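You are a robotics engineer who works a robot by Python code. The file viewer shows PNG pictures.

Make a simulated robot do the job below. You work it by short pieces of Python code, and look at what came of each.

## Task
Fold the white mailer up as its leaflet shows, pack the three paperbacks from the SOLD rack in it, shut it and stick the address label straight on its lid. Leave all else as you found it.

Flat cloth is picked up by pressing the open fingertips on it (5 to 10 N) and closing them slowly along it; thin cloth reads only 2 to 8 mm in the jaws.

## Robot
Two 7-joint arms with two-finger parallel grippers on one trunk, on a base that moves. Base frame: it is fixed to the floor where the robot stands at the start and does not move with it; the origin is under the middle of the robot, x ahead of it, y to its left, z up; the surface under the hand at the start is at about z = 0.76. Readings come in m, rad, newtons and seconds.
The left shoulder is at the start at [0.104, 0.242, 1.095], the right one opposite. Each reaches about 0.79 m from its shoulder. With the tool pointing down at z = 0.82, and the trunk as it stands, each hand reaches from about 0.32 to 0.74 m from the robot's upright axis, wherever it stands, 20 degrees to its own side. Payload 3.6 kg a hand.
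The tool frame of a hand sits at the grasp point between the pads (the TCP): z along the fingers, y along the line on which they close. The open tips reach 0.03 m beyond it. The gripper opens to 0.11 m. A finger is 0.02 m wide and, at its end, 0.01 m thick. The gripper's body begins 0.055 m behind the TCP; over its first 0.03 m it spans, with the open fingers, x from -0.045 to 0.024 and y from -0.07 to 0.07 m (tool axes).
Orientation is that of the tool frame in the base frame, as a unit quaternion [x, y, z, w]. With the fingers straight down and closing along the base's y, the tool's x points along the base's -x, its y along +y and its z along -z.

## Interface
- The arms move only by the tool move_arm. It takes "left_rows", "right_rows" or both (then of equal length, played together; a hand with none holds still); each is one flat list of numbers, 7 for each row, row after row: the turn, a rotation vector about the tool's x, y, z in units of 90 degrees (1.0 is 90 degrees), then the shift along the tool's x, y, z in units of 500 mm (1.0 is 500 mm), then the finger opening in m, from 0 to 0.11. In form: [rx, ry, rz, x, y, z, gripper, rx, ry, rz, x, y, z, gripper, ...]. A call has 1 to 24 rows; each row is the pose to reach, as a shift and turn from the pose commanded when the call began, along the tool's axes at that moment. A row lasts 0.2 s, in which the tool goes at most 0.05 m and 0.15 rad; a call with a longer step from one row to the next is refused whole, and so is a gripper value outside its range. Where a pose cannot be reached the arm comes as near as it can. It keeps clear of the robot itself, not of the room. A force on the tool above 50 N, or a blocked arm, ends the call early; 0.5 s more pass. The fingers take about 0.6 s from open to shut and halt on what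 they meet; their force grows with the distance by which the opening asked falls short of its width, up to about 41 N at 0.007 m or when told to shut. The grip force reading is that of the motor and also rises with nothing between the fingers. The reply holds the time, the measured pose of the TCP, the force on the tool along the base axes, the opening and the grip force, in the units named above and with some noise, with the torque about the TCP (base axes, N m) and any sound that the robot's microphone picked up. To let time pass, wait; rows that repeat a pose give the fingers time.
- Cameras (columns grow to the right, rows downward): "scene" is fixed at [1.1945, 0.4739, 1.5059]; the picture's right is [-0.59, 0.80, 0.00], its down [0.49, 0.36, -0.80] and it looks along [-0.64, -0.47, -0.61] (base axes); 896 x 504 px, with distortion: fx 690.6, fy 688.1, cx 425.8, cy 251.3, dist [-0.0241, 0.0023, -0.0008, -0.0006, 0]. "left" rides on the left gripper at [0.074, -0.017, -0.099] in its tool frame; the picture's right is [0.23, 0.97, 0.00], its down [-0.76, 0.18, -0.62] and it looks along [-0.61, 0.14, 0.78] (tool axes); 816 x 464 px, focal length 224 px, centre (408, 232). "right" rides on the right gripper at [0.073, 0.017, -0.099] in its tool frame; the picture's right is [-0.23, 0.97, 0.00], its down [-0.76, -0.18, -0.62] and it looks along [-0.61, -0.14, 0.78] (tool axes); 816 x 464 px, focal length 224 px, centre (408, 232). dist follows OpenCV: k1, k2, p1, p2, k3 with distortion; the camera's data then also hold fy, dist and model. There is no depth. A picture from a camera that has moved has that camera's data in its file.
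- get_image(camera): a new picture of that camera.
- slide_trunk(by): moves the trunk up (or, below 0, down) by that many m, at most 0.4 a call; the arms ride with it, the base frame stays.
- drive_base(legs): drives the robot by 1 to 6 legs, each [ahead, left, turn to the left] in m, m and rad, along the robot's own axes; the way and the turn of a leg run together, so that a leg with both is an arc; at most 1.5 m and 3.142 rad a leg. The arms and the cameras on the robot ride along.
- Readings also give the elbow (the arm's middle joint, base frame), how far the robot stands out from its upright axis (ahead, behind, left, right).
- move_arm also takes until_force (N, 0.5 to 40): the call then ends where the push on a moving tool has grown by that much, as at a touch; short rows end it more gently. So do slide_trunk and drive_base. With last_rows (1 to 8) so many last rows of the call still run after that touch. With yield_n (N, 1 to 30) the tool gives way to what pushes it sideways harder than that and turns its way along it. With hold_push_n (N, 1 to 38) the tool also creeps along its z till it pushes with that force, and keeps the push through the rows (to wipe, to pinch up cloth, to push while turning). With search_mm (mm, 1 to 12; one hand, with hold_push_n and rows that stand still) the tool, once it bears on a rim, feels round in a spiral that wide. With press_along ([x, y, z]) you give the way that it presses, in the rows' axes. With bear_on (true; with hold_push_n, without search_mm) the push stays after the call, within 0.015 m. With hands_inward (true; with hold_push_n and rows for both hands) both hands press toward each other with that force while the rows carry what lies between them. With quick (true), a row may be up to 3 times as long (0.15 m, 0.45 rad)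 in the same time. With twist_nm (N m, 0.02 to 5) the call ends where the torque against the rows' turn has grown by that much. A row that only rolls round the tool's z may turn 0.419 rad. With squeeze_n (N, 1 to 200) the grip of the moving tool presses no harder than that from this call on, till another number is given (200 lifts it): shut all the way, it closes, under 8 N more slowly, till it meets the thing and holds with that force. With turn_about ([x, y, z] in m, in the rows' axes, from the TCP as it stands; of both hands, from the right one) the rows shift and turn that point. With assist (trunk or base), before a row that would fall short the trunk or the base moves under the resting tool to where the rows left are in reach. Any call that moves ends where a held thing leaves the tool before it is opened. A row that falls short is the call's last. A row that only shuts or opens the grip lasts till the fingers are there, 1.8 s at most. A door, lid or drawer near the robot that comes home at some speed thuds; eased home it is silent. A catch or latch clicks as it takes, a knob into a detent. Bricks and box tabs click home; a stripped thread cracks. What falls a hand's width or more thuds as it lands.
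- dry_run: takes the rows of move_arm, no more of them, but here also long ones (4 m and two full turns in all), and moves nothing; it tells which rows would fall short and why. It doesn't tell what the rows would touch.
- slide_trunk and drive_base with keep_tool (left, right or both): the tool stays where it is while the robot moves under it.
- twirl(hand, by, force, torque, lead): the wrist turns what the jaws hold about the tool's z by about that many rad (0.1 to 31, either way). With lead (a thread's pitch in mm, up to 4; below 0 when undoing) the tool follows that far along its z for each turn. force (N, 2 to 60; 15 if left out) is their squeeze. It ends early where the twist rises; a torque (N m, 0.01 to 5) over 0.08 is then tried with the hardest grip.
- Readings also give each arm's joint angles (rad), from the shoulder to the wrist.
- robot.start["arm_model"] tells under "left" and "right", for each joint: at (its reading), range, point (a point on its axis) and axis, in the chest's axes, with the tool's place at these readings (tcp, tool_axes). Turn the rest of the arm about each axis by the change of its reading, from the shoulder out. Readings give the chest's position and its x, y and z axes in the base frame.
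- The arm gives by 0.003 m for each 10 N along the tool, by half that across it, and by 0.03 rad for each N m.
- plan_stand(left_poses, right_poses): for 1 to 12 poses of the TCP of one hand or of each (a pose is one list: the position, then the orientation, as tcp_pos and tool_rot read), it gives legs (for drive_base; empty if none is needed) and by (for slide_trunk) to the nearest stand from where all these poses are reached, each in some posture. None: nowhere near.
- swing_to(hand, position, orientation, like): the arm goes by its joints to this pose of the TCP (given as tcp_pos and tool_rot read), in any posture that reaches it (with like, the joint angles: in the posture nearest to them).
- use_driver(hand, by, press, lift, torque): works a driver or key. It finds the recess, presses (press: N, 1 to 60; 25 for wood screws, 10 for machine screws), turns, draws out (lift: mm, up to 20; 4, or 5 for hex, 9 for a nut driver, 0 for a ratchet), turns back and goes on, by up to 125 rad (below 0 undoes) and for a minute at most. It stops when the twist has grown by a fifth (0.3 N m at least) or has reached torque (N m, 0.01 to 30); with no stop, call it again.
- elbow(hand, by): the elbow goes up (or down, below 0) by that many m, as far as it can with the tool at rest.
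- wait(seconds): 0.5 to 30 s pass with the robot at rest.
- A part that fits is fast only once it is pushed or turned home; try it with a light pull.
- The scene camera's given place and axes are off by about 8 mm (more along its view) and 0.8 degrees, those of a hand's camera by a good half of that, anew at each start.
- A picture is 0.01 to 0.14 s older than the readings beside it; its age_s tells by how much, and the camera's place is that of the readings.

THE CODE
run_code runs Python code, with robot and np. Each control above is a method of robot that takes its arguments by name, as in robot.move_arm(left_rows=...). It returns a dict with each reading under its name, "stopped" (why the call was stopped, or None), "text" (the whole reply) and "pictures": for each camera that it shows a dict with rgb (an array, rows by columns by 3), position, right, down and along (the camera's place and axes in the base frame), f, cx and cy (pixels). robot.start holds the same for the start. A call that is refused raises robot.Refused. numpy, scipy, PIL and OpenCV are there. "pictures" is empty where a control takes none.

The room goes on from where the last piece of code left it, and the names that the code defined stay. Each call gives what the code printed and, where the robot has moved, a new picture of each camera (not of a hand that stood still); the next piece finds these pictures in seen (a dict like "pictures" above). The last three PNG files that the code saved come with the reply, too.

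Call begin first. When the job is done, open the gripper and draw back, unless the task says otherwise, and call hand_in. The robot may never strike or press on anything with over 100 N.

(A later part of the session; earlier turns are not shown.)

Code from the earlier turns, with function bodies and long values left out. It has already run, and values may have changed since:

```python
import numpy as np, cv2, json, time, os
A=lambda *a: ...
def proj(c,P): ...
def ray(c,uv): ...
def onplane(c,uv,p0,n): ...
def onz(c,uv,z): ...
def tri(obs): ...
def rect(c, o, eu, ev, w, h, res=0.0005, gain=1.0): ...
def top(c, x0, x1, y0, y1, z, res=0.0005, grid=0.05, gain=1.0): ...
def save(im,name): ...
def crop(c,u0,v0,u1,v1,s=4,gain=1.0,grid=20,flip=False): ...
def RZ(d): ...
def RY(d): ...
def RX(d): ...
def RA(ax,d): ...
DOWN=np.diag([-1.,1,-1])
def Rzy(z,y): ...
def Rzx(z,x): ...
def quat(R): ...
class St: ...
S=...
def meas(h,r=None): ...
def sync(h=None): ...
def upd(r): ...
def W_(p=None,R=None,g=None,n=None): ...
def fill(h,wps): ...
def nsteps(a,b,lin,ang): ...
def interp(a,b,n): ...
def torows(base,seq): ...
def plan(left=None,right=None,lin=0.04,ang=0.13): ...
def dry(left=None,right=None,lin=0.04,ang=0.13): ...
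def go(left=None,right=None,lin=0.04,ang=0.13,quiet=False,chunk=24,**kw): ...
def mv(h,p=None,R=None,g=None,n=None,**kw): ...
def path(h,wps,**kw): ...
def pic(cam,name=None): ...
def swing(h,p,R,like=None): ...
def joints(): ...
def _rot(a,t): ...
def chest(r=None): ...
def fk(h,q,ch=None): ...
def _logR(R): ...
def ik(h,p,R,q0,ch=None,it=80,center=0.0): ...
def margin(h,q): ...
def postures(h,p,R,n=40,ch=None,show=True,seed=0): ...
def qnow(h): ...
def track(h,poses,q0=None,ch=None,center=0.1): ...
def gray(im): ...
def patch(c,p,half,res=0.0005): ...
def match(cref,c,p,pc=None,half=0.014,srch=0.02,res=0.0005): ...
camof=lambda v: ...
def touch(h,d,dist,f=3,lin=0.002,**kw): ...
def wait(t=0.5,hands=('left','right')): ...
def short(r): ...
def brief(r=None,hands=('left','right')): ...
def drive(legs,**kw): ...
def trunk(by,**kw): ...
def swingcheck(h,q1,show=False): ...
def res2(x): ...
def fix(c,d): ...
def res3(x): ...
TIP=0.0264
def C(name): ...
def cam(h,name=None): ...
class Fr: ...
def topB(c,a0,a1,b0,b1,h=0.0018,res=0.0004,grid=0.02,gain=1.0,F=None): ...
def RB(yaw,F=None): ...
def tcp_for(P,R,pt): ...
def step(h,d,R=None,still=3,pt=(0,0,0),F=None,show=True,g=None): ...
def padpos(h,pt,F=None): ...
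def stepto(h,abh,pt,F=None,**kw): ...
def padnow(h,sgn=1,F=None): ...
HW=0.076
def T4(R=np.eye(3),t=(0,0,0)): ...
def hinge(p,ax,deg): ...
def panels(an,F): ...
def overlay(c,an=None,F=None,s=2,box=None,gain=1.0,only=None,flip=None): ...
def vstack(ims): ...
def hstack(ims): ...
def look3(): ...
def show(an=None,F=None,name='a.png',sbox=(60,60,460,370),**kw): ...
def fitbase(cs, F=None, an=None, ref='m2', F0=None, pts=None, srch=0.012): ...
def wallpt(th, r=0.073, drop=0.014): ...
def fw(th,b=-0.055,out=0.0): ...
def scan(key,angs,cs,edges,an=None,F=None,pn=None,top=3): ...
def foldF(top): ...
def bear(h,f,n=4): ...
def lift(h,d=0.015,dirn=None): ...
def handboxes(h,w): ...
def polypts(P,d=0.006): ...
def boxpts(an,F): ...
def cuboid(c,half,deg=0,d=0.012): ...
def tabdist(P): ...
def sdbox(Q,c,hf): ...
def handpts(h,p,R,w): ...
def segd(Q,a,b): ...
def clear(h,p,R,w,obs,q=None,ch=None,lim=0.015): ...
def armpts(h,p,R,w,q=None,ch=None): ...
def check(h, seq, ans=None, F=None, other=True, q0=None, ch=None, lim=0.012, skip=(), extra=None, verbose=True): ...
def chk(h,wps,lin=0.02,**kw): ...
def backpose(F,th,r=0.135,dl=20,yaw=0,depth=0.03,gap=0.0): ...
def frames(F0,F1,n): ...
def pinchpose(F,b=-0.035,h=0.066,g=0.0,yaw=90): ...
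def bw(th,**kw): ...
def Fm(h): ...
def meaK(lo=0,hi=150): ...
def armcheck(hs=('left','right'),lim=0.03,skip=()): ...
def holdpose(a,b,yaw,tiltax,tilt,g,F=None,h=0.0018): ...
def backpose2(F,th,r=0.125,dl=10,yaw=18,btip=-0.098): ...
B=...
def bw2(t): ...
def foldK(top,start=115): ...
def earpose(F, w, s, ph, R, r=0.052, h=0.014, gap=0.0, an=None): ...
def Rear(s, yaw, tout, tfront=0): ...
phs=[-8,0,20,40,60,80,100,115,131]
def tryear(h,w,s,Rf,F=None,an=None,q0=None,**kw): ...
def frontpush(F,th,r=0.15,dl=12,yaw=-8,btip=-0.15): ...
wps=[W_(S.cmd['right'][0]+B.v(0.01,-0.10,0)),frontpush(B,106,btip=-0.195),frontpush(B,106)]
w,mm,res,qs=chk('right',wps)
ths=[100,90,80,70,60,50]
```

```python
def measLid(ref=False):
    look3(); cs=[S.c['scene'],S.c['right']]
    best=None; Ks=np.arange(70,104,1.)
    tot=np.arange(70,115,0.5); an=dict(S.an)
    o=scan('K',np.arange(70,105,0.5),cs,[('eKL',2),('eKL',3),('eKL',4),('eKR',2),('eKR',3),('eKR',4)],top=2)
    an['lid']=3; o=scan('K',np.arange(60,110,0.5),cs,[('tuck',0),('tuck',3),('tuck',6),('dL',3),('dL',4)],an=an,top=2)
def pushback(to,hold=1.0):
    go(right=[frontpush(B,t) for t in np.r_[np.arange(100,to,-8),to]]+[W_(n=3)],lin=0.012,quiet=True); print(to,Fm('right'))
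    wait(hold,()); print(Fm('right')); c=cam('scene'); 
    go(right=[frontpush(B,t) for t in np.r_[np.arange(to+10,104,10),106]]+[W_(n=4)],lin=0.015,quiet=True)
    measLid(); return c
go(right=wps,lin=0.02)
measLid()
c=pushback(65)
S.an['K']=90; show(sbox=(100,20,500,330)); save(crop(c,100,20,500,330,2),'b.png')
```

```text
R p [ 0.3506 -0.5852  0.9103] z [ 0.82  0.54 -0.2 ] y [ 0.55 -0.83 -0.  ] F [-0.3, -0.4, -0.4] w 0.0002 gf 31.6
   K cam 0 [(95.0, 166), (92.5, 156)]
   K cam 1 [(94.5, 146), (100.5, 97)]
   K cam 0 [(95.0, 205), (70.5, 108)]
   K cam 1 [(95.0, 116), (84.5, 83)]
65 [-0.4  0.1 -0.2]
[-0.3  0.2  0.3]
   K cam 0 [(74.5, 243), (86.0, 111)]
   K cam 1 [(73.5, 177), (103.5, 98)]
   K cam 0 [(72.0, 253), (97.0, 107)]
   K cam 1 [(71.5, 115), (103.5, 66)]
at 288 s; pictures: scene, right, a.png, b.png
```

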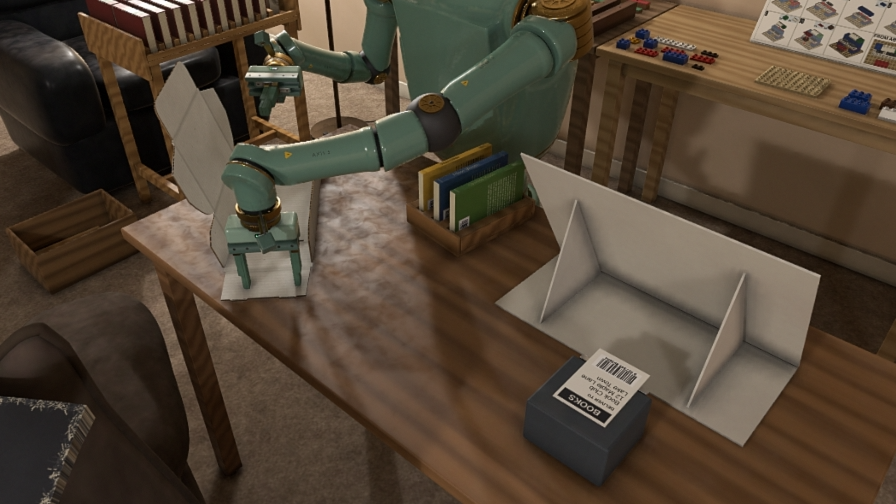

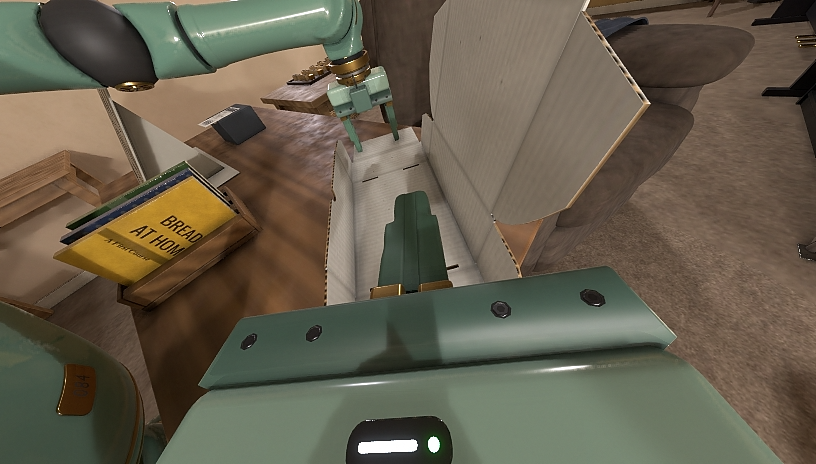

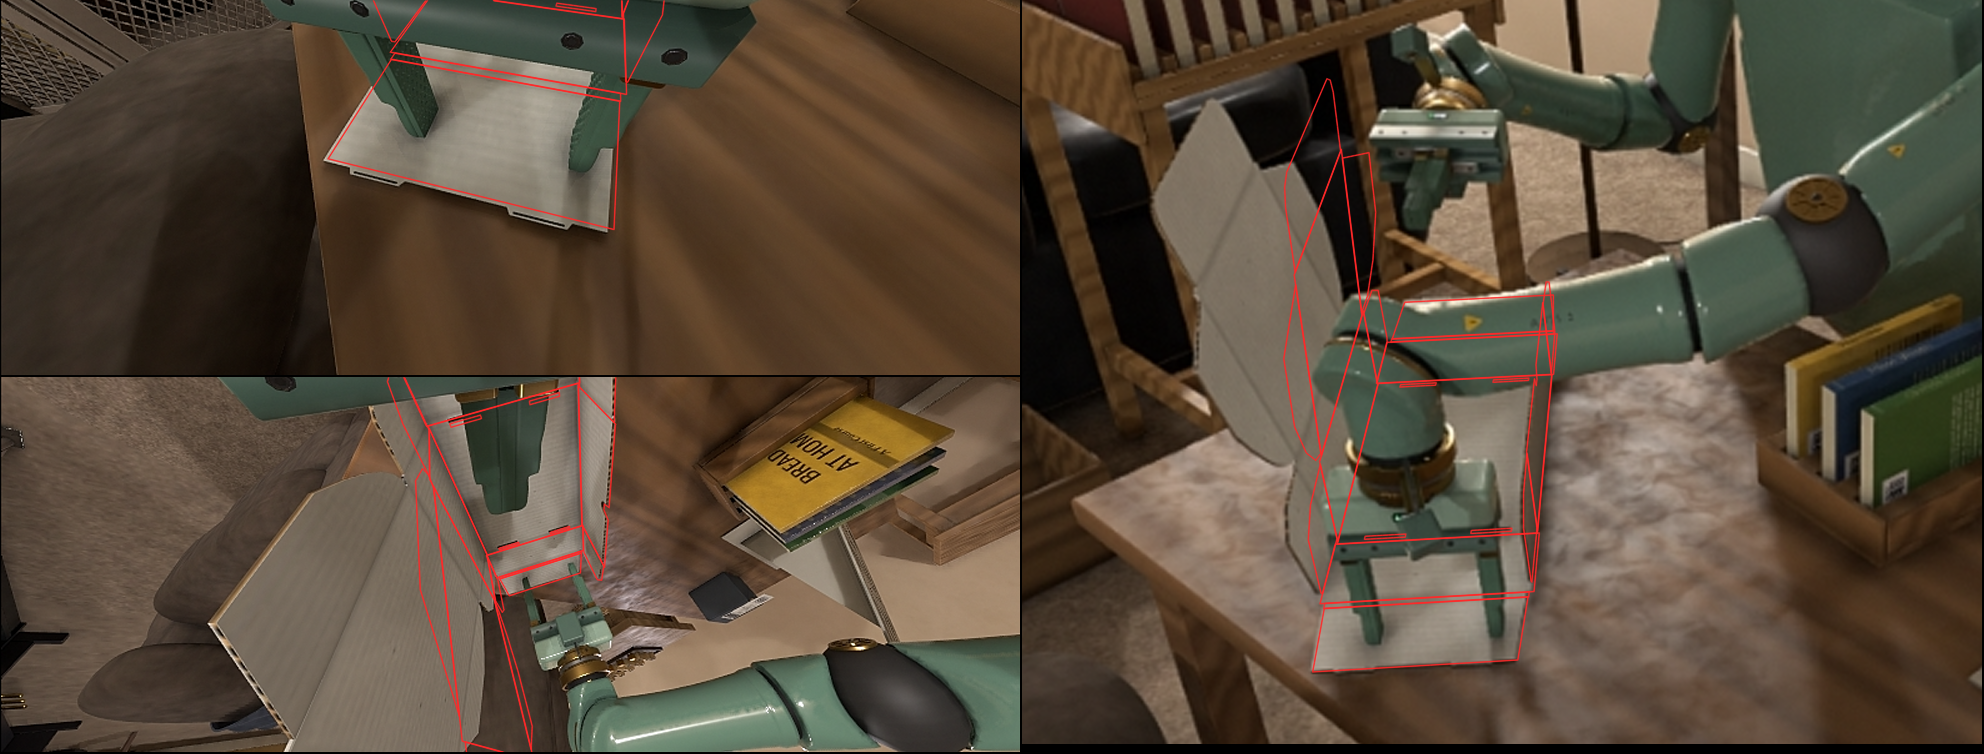

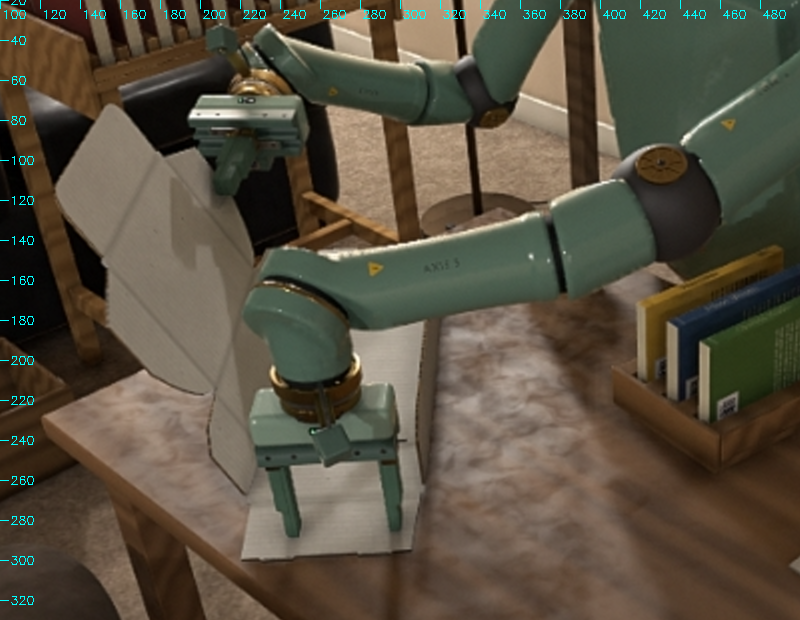

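```python
S.an.update(K=74,lid=0,dR=7)
w0=bw2(62)
wps=[frontpush(B,106,btip=-0.195),W_(w0['p']+B.v(0,-0.105,0),w0['R']),w0]
w,mm,res,qs=chk('right',wps)
def nudge(to,back=75):
    go(right=[bw2(t) for t in np.r_[np.arange(back,to,5),to]]+[W_(n=3)],lin=0.008,quiet=True); print(to,Fm('right')); measLid()
    go(right=[bw2(back),W_(n=3)],lin=0.01,quiet=True); print('released'); measLid()
if not res:
    go(right=wps,lin=0.025)
    nudge(89,70)
```

```text
right ik 0.000 margin 0.16 | 
R p [ 0.4807 -0.6531  0.8717] z [ 0.55  0.83 -0.04] y [ 0.83 -0.55 -0.  ] F [0.0, 0.3, 0.0] w 0.0002 gf 31.3
89 [-0.  -0.1  0.3]
   K cam 0 [(88.0, 232), (104.0, 74)]
   K cam 1 [(80.0, 137), (86.0, 128)]
   K cam 0 [(86.5, 221), (70.5, 108)]
   K cam 1 [(80.0, 115), (86.0, 74)]
released
   K cam 0 [(87.5, 215), (90.5, 199)]
   K cam 1 [(82.5, 155), (90.5, 101)]
   K cam 0 [(86.5, 220), (71.0, 117)]
   K cam 1 [(71.5, 118), (85.5, 64)]
at 296 s; pictures: scene, right
```

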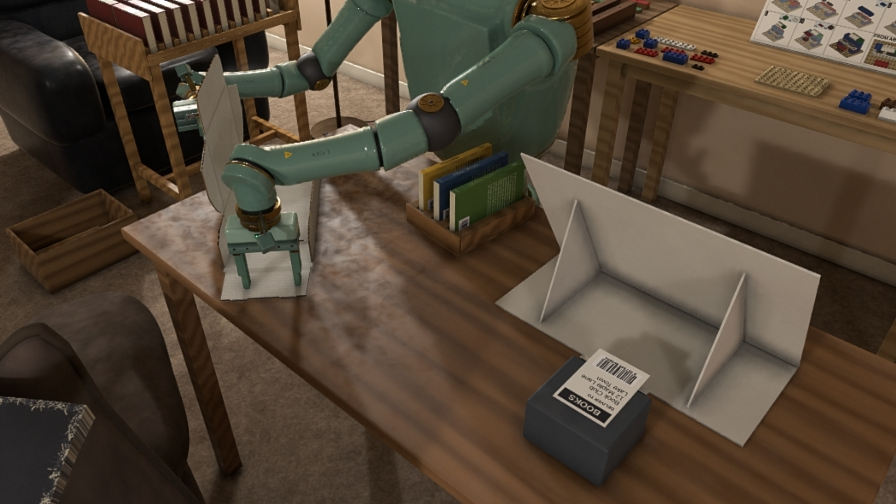

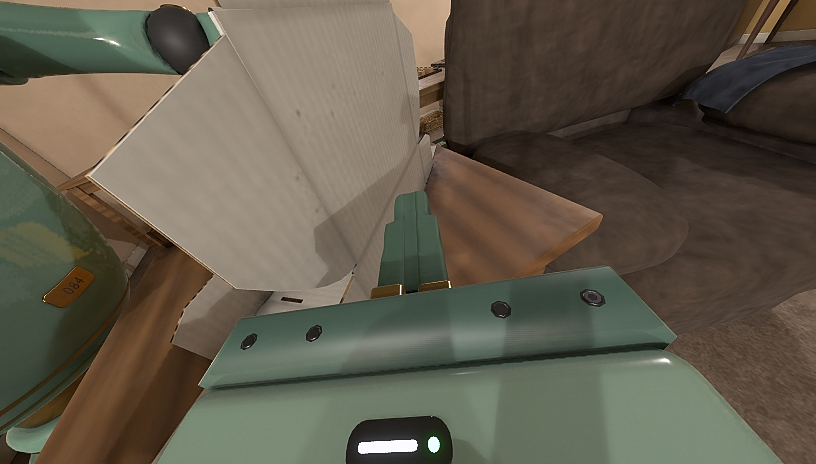

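```python
S.an.update(K=88,lid=1.5,dR=8)
phs=[-8,0,20,40,60,80,100,114,127]
for yaw0,yaw1,t0,t1,tf in [(90,90,45,45,10),(90,45,45,30,12),(90,20,45,25,15),(60,10,45,20,15),(90,0,45,15,15),(90,90,50,50,15)]:
    print('K',yaw0,yaw1,t0,t1,tf,end=' ')
    qs=tryear('right','K',-1,lambda p:Rear(-1,np.interp(p,[50,127],[yaw0,yaw1]),np.interp(p,[70,127],[t0,t1]),np.interp(p,[50,127],[0,tf])))
for yaw in (90,45,10):
    print('F',yaw,end=' '); qs=tryear('right','F',-1,lambda p:Rear(-1,yaw,0),an=dict(S.an,eKR=91),r=0.048); print(qs[0].round(2))
```

```text
K 90 90 45 45 10 right ik 0.000 margin 0.32 | rail/dR -10@8, body/dR -6@8
K 90 45 45 30 12 right ik 0.000 margin 0.30 | body/dR 2@8, rail/dR 9@8, wrist/dR 11@7
K 90 20 45 25 15 right ik 0.000 margin 0.28 | 
K 60 10 45 20 15 right ik 0.000 margin 0.28 | 
K 90 0 45 15 15 right ik 0.000 margin 0.29 | 
K 90 90 50 50 15 right ik 0.000 margin 0.31 | rail/dR -6@8, body/dR 1@8, cam/iR 10@8, cam/table 11@8
F 90 right ik 0.000 margin 0.19 | 
[ 1.46  0.75 -1.66  2.32  1.75 -1.83  1.25]
F 45 right ik 0.000 margin 0.19 | fin-/eKR 10@7
[ 1.49  0.74 -1.69  2.33  1.74 -1.81  2.03]
F 10 right ik 0.000 margin 0.19 | 
[ 1.56  0.74 -1.77  2.32  1.73 -1.72  2.61]
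at 296 s; pictures: none, as the robot has not moved
```

```python
RfK=lambda p,s=-1:Rear(s,-s*np.interp(p,[50,127],[70,15]),np.interp(p,[70,127],[45,22]),np.interp(p,[50,127],[0,15]))
def ew(w,s,p,Rf,**kw): return W_(*earpose(B,w,s,p,Rf(p),**kw))
e0=ew('K',-1,-10,RfK)
wps=[W_(S.cmd['right'][0]+B.v(0.0,-0.12,0.0)),W_(B.p(0.10,-0.27,0.13),B.R@Rear(-1,-10,45)),W_(B.p(0.10,-0.25,0.11),e0['R']),W_(e0['p']-e0['R'][:,2]*0.06),e0]
w,mm,res,qs=chk('right',wps); print(qs[-1].round(2))
tryear('right','K',-1,RfK,q0=qs[-1])
r=dry(right=wps)
if 'every row' in r['text'] and not res:
    go(right=wps,lin=0.025)
    for ps in ((0,10,20,30),(40,50,60,70)):
        go(right=[ew('K',-1,p,RfK) for p in ps]+[W_(n=3)],lin=0.008,quiet=True); print(ps[-1],Fm('right'))
    look3(); S.an['eKR']=70; show(sbox=(100,20,500,330)); armcheck()
```

```text
right ik 0.000 margin 0.22 | 
[ 0.34  0.81 -0.13  1.88  1.69 -1.37  0.08]
right ik 0.000 margin 0.28 | 
dry: every row is in reach
R p [ 0.4097 -0.6594  0.8076] z [ 0.53  0.47 -0.7 ] y [-0.44  0.86  0.24] F [0.0, -0.1, 0.2] w 0.0002 gf 31.9
30 [ 1.2 -0.8 -0.2]
70 [ 0.4 -0.7  0.3]
  left [ 1.5   0.09 -1.32  0.64  1.76 -1.76 -1.13] fin-/iL 28, fin+/iL 28, fin-/table 29, fin+/table 29
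  right [ 0.22  0.07  0.26  2.18  1.49 -2.11  0.42] fin+/eKR 11, fore/table 15, fin-/eKR 22, motor/dR 26, upper/table 28, fin-/oR 29, fin-/table 30
at 308 s; pictures: scene, right, a.png
```

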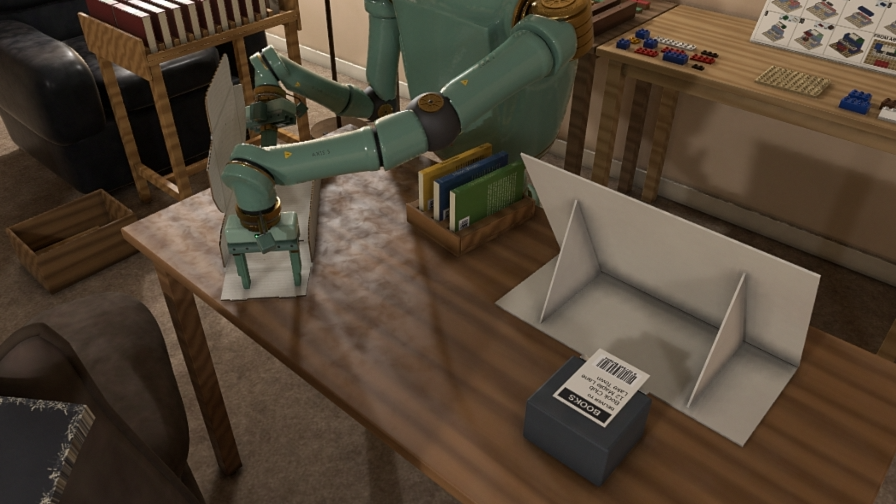

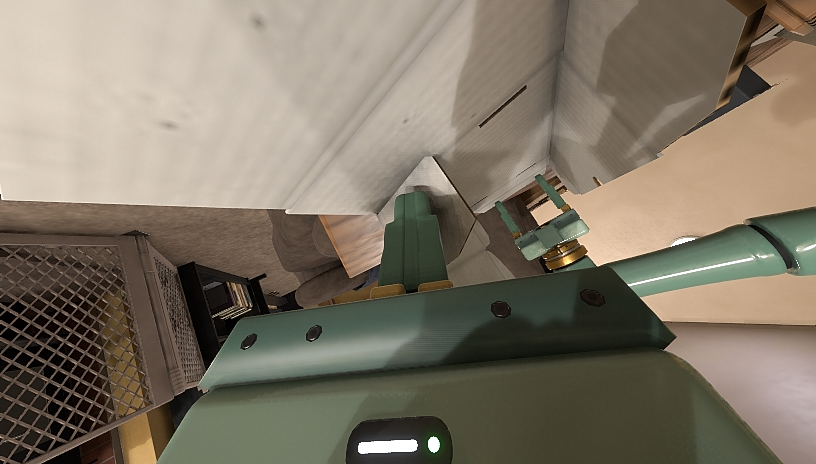

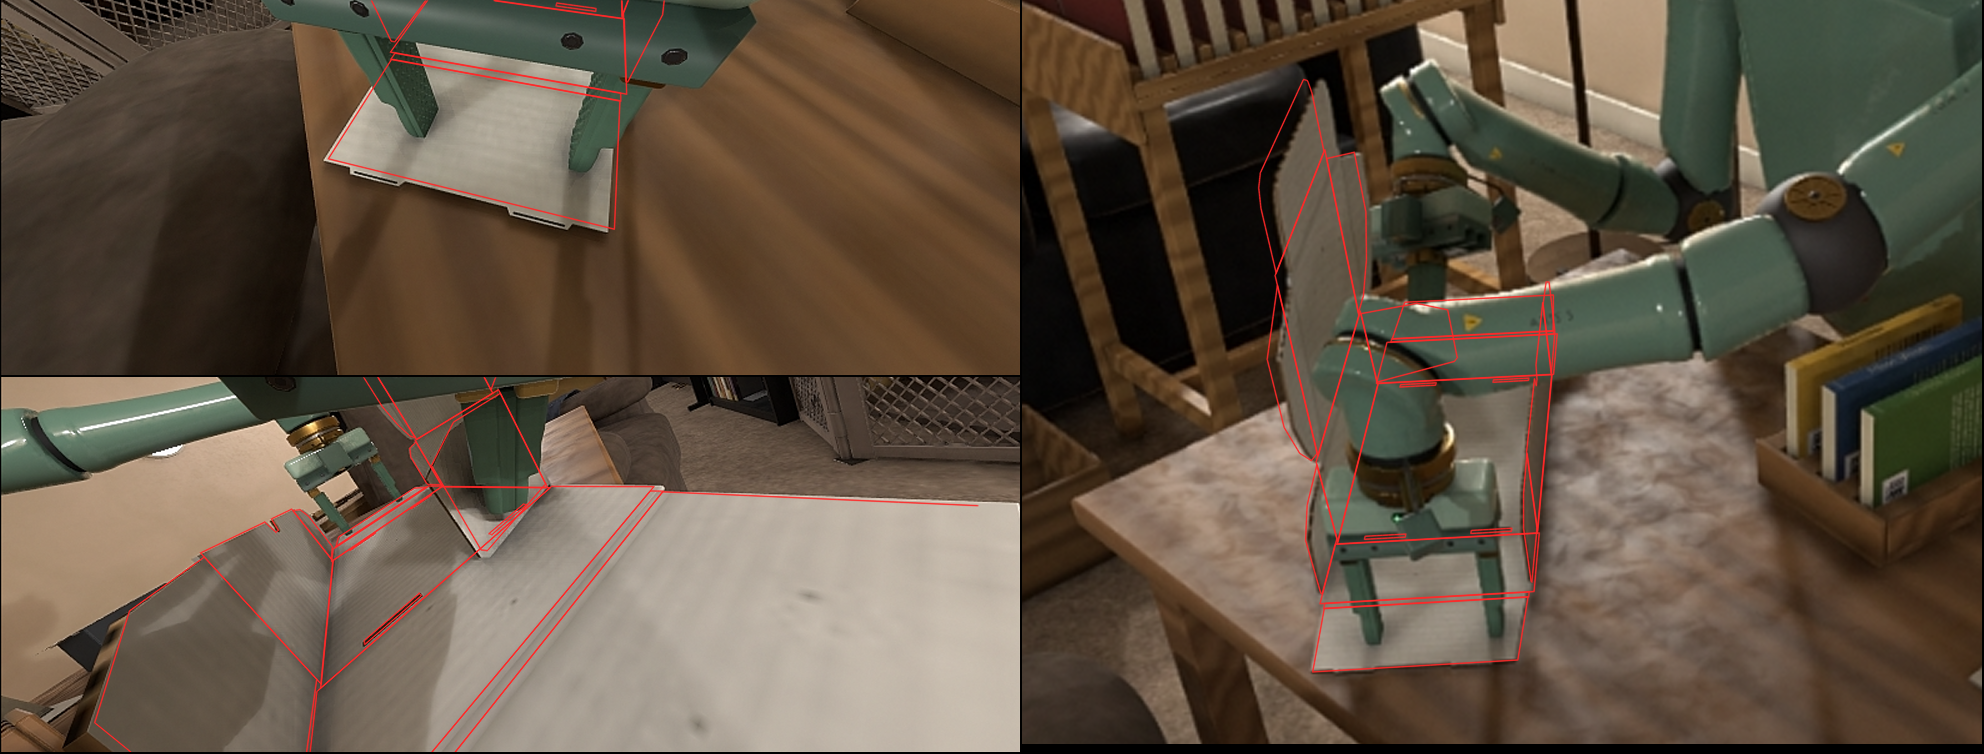

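```python
def elbow(h,by):
    r=upd(robot.elbow(hand=h,by=float(by))); brief(r,(h,)); print(qnow(h).round(2),r[h+'_elbow']); return r
elbow('right',0.10); armcheck(('right',))
for ps in ((80,90,100),(109,118,127)):
    go(right=[ew('K',-1,p,RfK) for p in ps]+[W_(n=3)],lin=0.008,quiet=True); print(ps[-1],Fm('right')); S.an['eKR']=ps[-1]; armcheck(('right',))
    if S.bad: break
look3(); show(sbox=(100,20,500,330),name='b.png')
go(right=[ew('K',-1,p,RfK) for p in (115,100,85,70)]+[W_(n=3)],lin=0.012,quiet=True)
look3(); scan('eKR',np.arange(60,130,1.),[S.c['right'],S.c['scene']],[('eKR',0),('eKR',2),('eKR',3)])
S.an['eKR']=92; show(sbox=(100,20,500,330))
```

```text
R p [ 0.3683 -0.5867  0.8063] z [ 0.56  0.43 -0.71] y [-0.26  0.9   0.34] F [-0.1, -0.6, 0.2] w 0.0002 gf 31.8
[ 0.21  0.86 -0.25  2.19  1.38 -1.2   0.56] [-0.0059, -0.7631, 0.897]
  right [ 0.21  0.86 -0.25  2.19  1.38 -1.2   0.56] fin+/eKR 11, fin-/eKR 23, motor/dR 26, fin-/oR 29, fin-/table 29
100 [-0.2 -0.5 -0.2]
  right [ 0.44  0.74 -0.45  2.23  1.24 -1.61  1.26] fin+/eKR 8, motor/dR 13, fin-/eKR 18, wrist/dR 26, body/dR 27
127 [-0.2 -1.2 -0.1]
  right [ 0.61  0.57 -0.6   2.16  1.22 -2.01  1.83] fin+/eKR 7, fin-/eKR 15, motor/dR 18, cam/eFR 24, wrist/dR 25, body/dR 25, motor/lid 29
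   eKR cam 0 [(84.0, 60), (123.0, 47), (71.0, 41)]
   eKR cam 1 [(60.0, 77), (129.0, 44)]
at 317 s; pictures: scene, b.png, a.png
```

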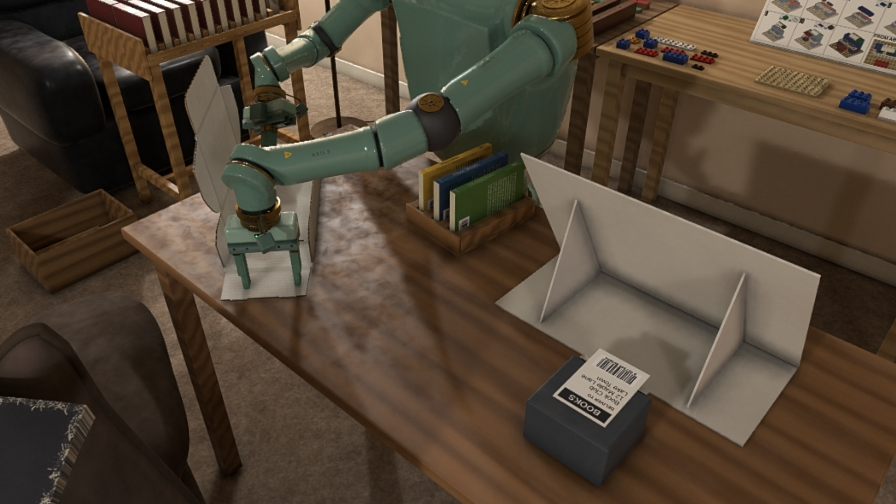

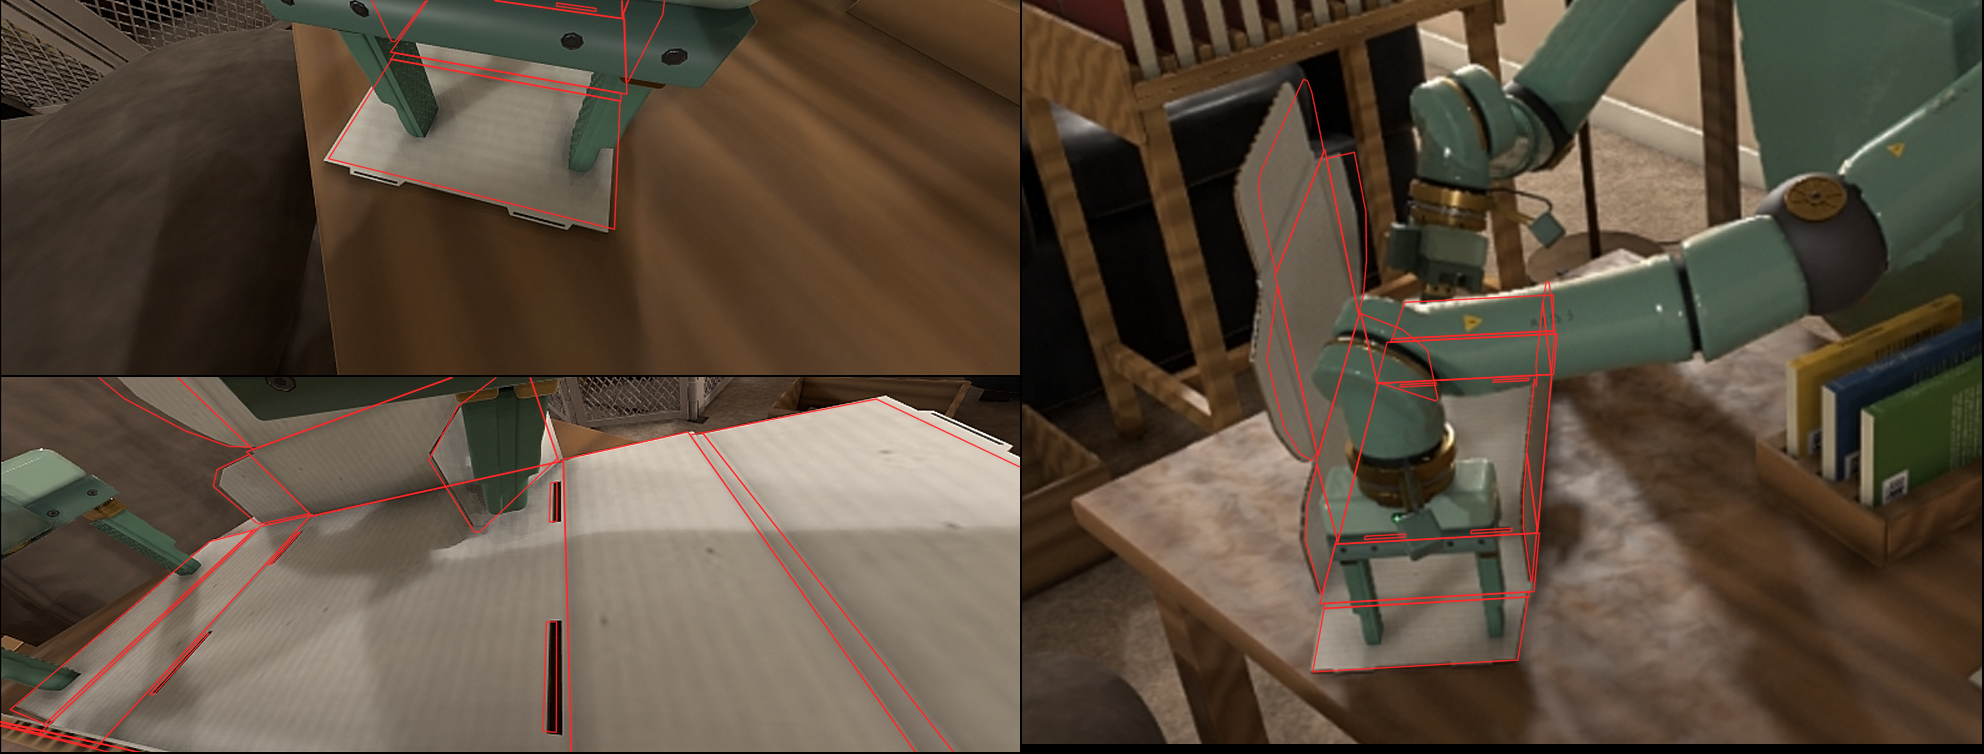

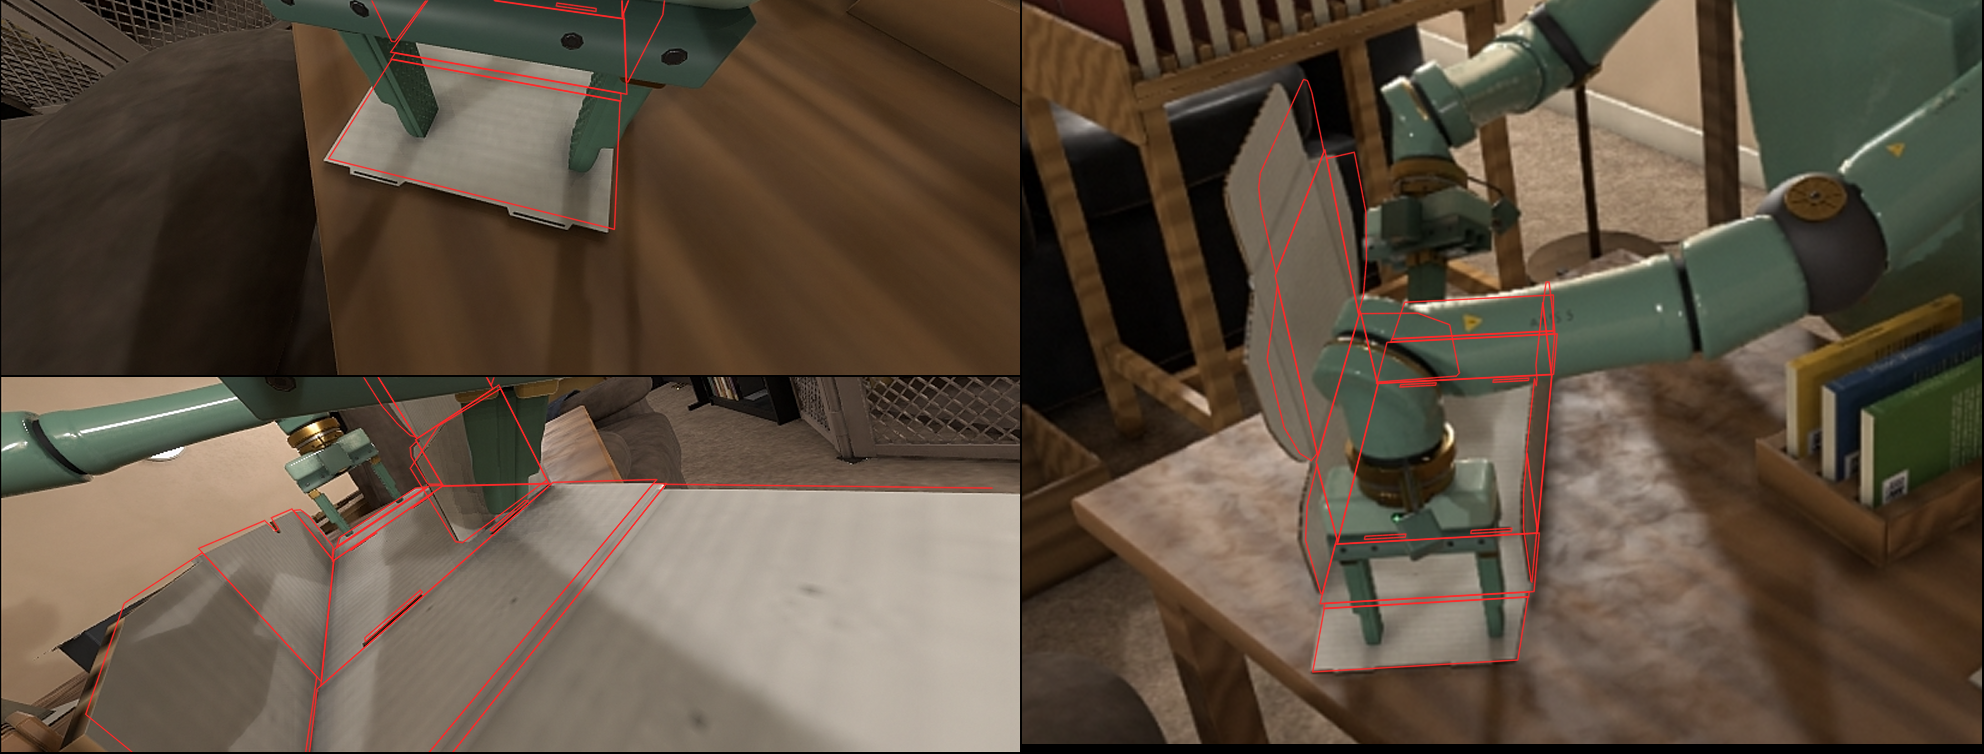

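```python
S.an.update(K=84,eKR=88)
RfF=lambda p,s=-1:Rear(s,-s*80,0)
e0=ew('F',-1,-10,RfF,r=0.048)
p,R=S.cmd['right']
wps=[W_(p+B.v(0,-0.05,0.06)),W_(B.p(-0.02,-0.20,0.15),e0['R']),W_(e0['p']+A(0,0,0.09)),e0]
w,mm,res,qs=chk('right',wps); print(qs[-1].round(2))
tryear('right','F',-1,RfF,q0=qs[-1],r=0.048)
r=dry(right=wps)
if 'every row' in r['text']:
    go(right=wps[:2],lin=0.025)
    look3(); save(topB(S.c['right'],-0.11,0.11,-0.22,0.0,h=0.065,res=0.0003,grid=0.01),'b.png'); show(sbox=(100,20,500,330))
```

```text
right ik 0.000 margin 0.11 | fin-/eFR 7@20
[ 1.51  0.74 -1.72  2.32  1.74 -1.78  1.41]
right ik 0.000 margin 0.19 | 
dry: every row is in reach
R p [ 0.307  -0.5731  0.915 ] z [ 0.01  0.01 -1.  ] y [-0.52  0.86  0.  ] F [-0.4, -0.3, 0.7] w 0.0002 gf 31.7
at 319 s; pictures: scene, right, b.png, a.png
```

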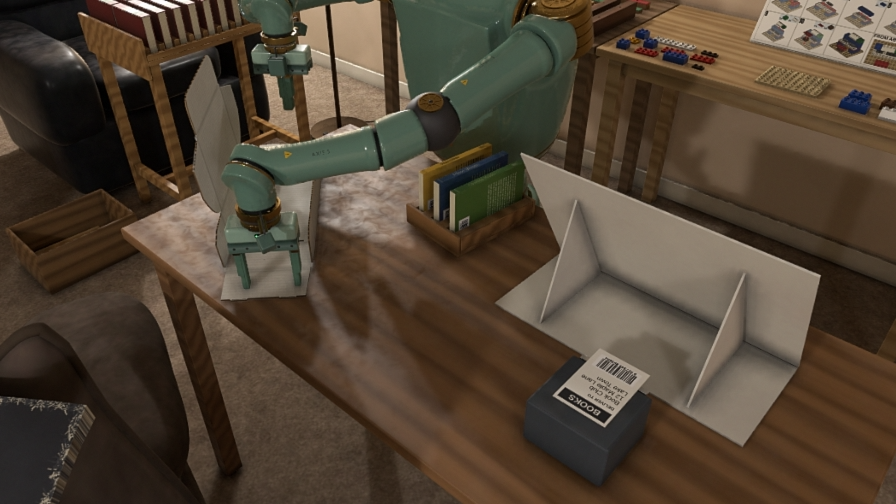

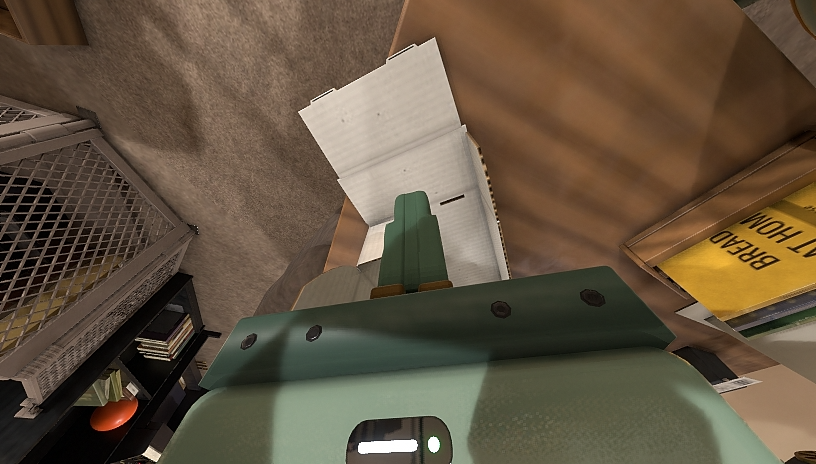

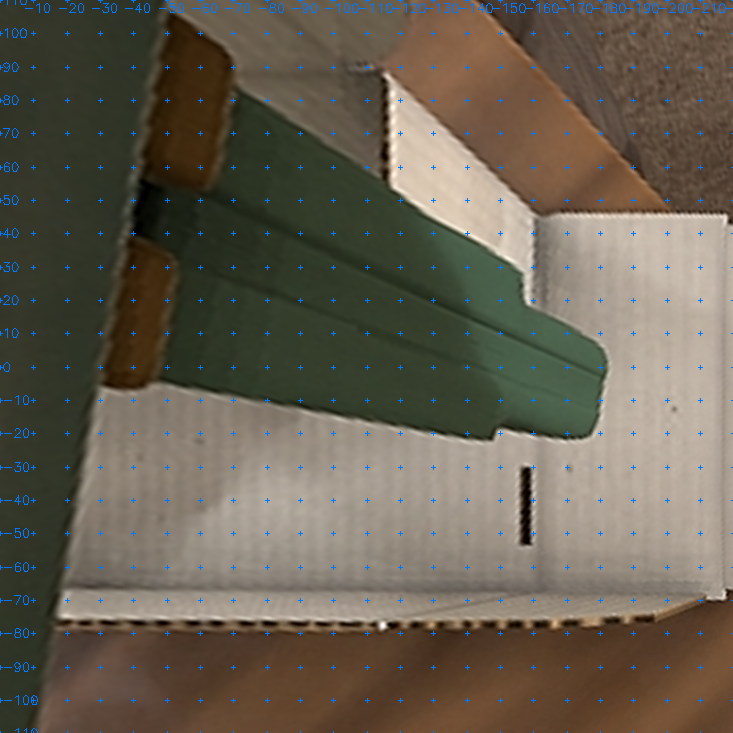

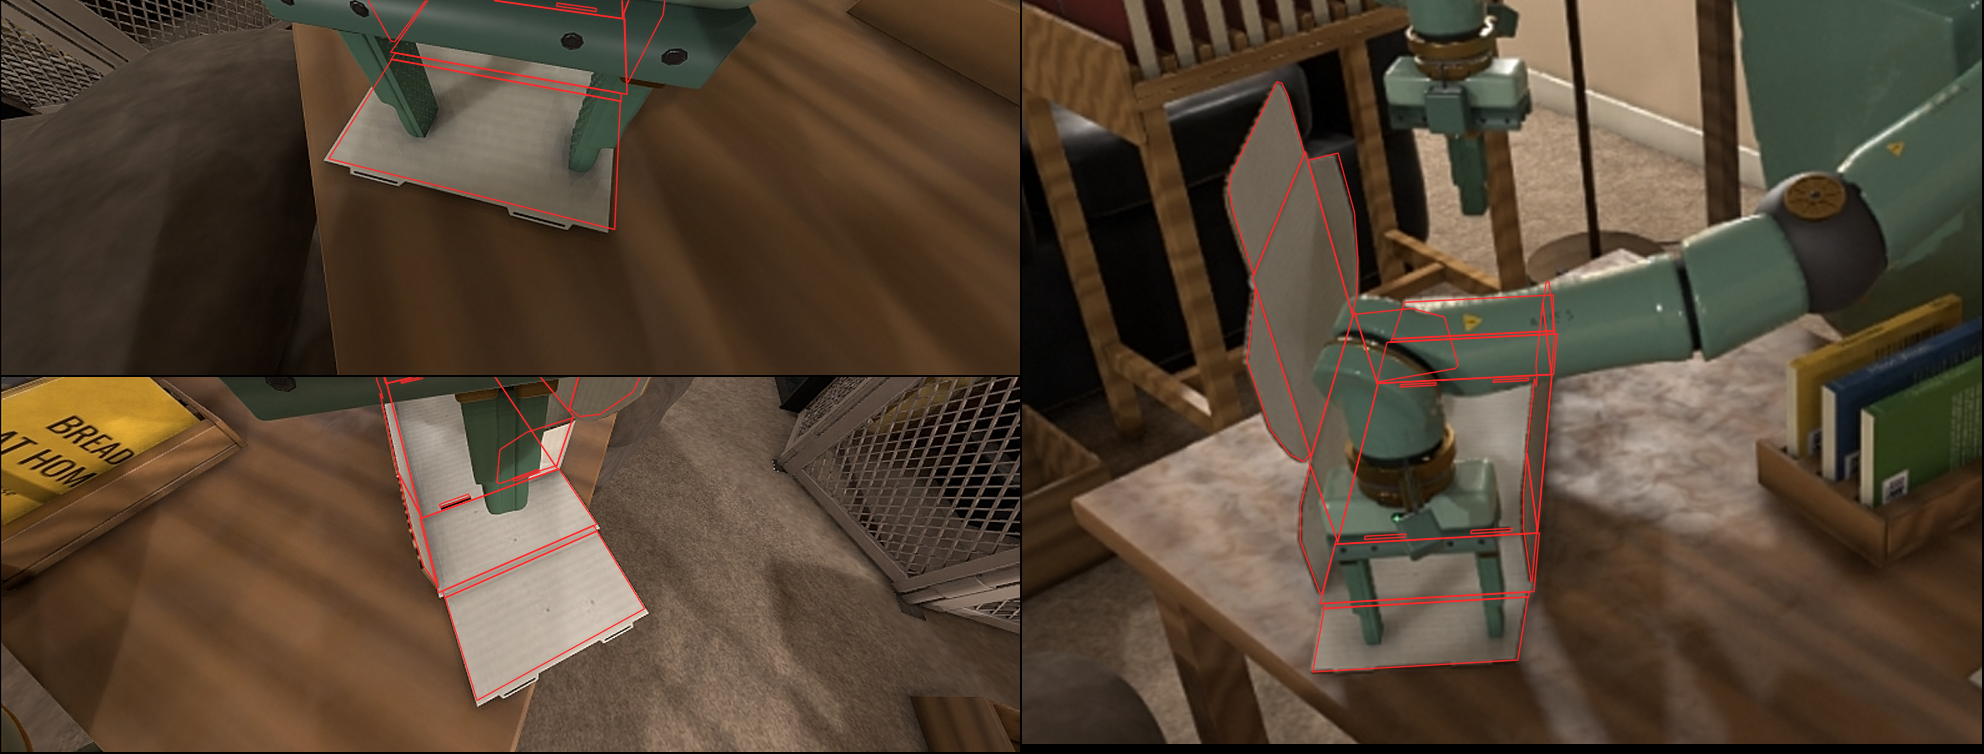

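```python
S.an.update(eKR=90,F=89)
e0=ew('F',-1,-12,RfF,r=0.048)
go(right=[W_(e0['p']+A(0,0,0.075),e0['R']),e0],lin=0.015)
for ps in ((0,10,20,30),(40,50,60,70),(80,90,100,110,119,128)):
    go(right=[ew('F',-1,p,RfF,r=0.048) for p in ps]+[W_(n=3)],lin=0.008,quiet=True); print(ps[-1],Fm('right')); S.an['eFR']=ps[-1]
    if S.bad: break
armcheck(('right',)); look3(); show(sbox=(100,20,500,330),name='b.png')
go(right=[ew('F',-1,p,RfF,r=0.048) for p in (115,100,85,70)]+[W_(n=2)],lin=0.012,quiet=True)
go(right=[W_(S.cmd['right'][0]+A(0,0,0.10)),W_(B.p(-0.01,-0.085,0.14),RB(90),0.11)],lin=0.025)
look3(); S.an['eFR']=90; show(sbox=(100,20,500,330)); save(topB(S.c['right'],-0.11,0.11,-0.20,0.0,h=0.065,res=0.0003,grid=0.01),'c.png')
```

```text
R p [ 0.2844 -0.4826  0.8055] z [ 0.01  0.01 -1.  ] y [-0.52  0.86  0.  ] F [-0.2, 0.8, -0.3] w 0.0002 gf 31.9
30 [-3.6 -2.   1.6]
70 [-1.9 -2.9  1. ]
128 [ 1.2 -1.3  0.1]
  right [ 1.08  0.58 -1.07  1.98  1.88 -2.3   1.26] fin+/eFR 1, fin-/eFR 14, fin-/eKR 16, rail/F 23, rail/eKR 23, rail/eFR 25, motor/eFR 28
R p [ 0.4001 -0.5042  0.9064] z [ 0.  0. -1.] y [-0.66  0.75 -0.  ] F [-0.4, 0.1, -0.2] w 0.1102 gf 0.0
at 333 s; pictures: scene, right, b.png, a.png, c.png
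```

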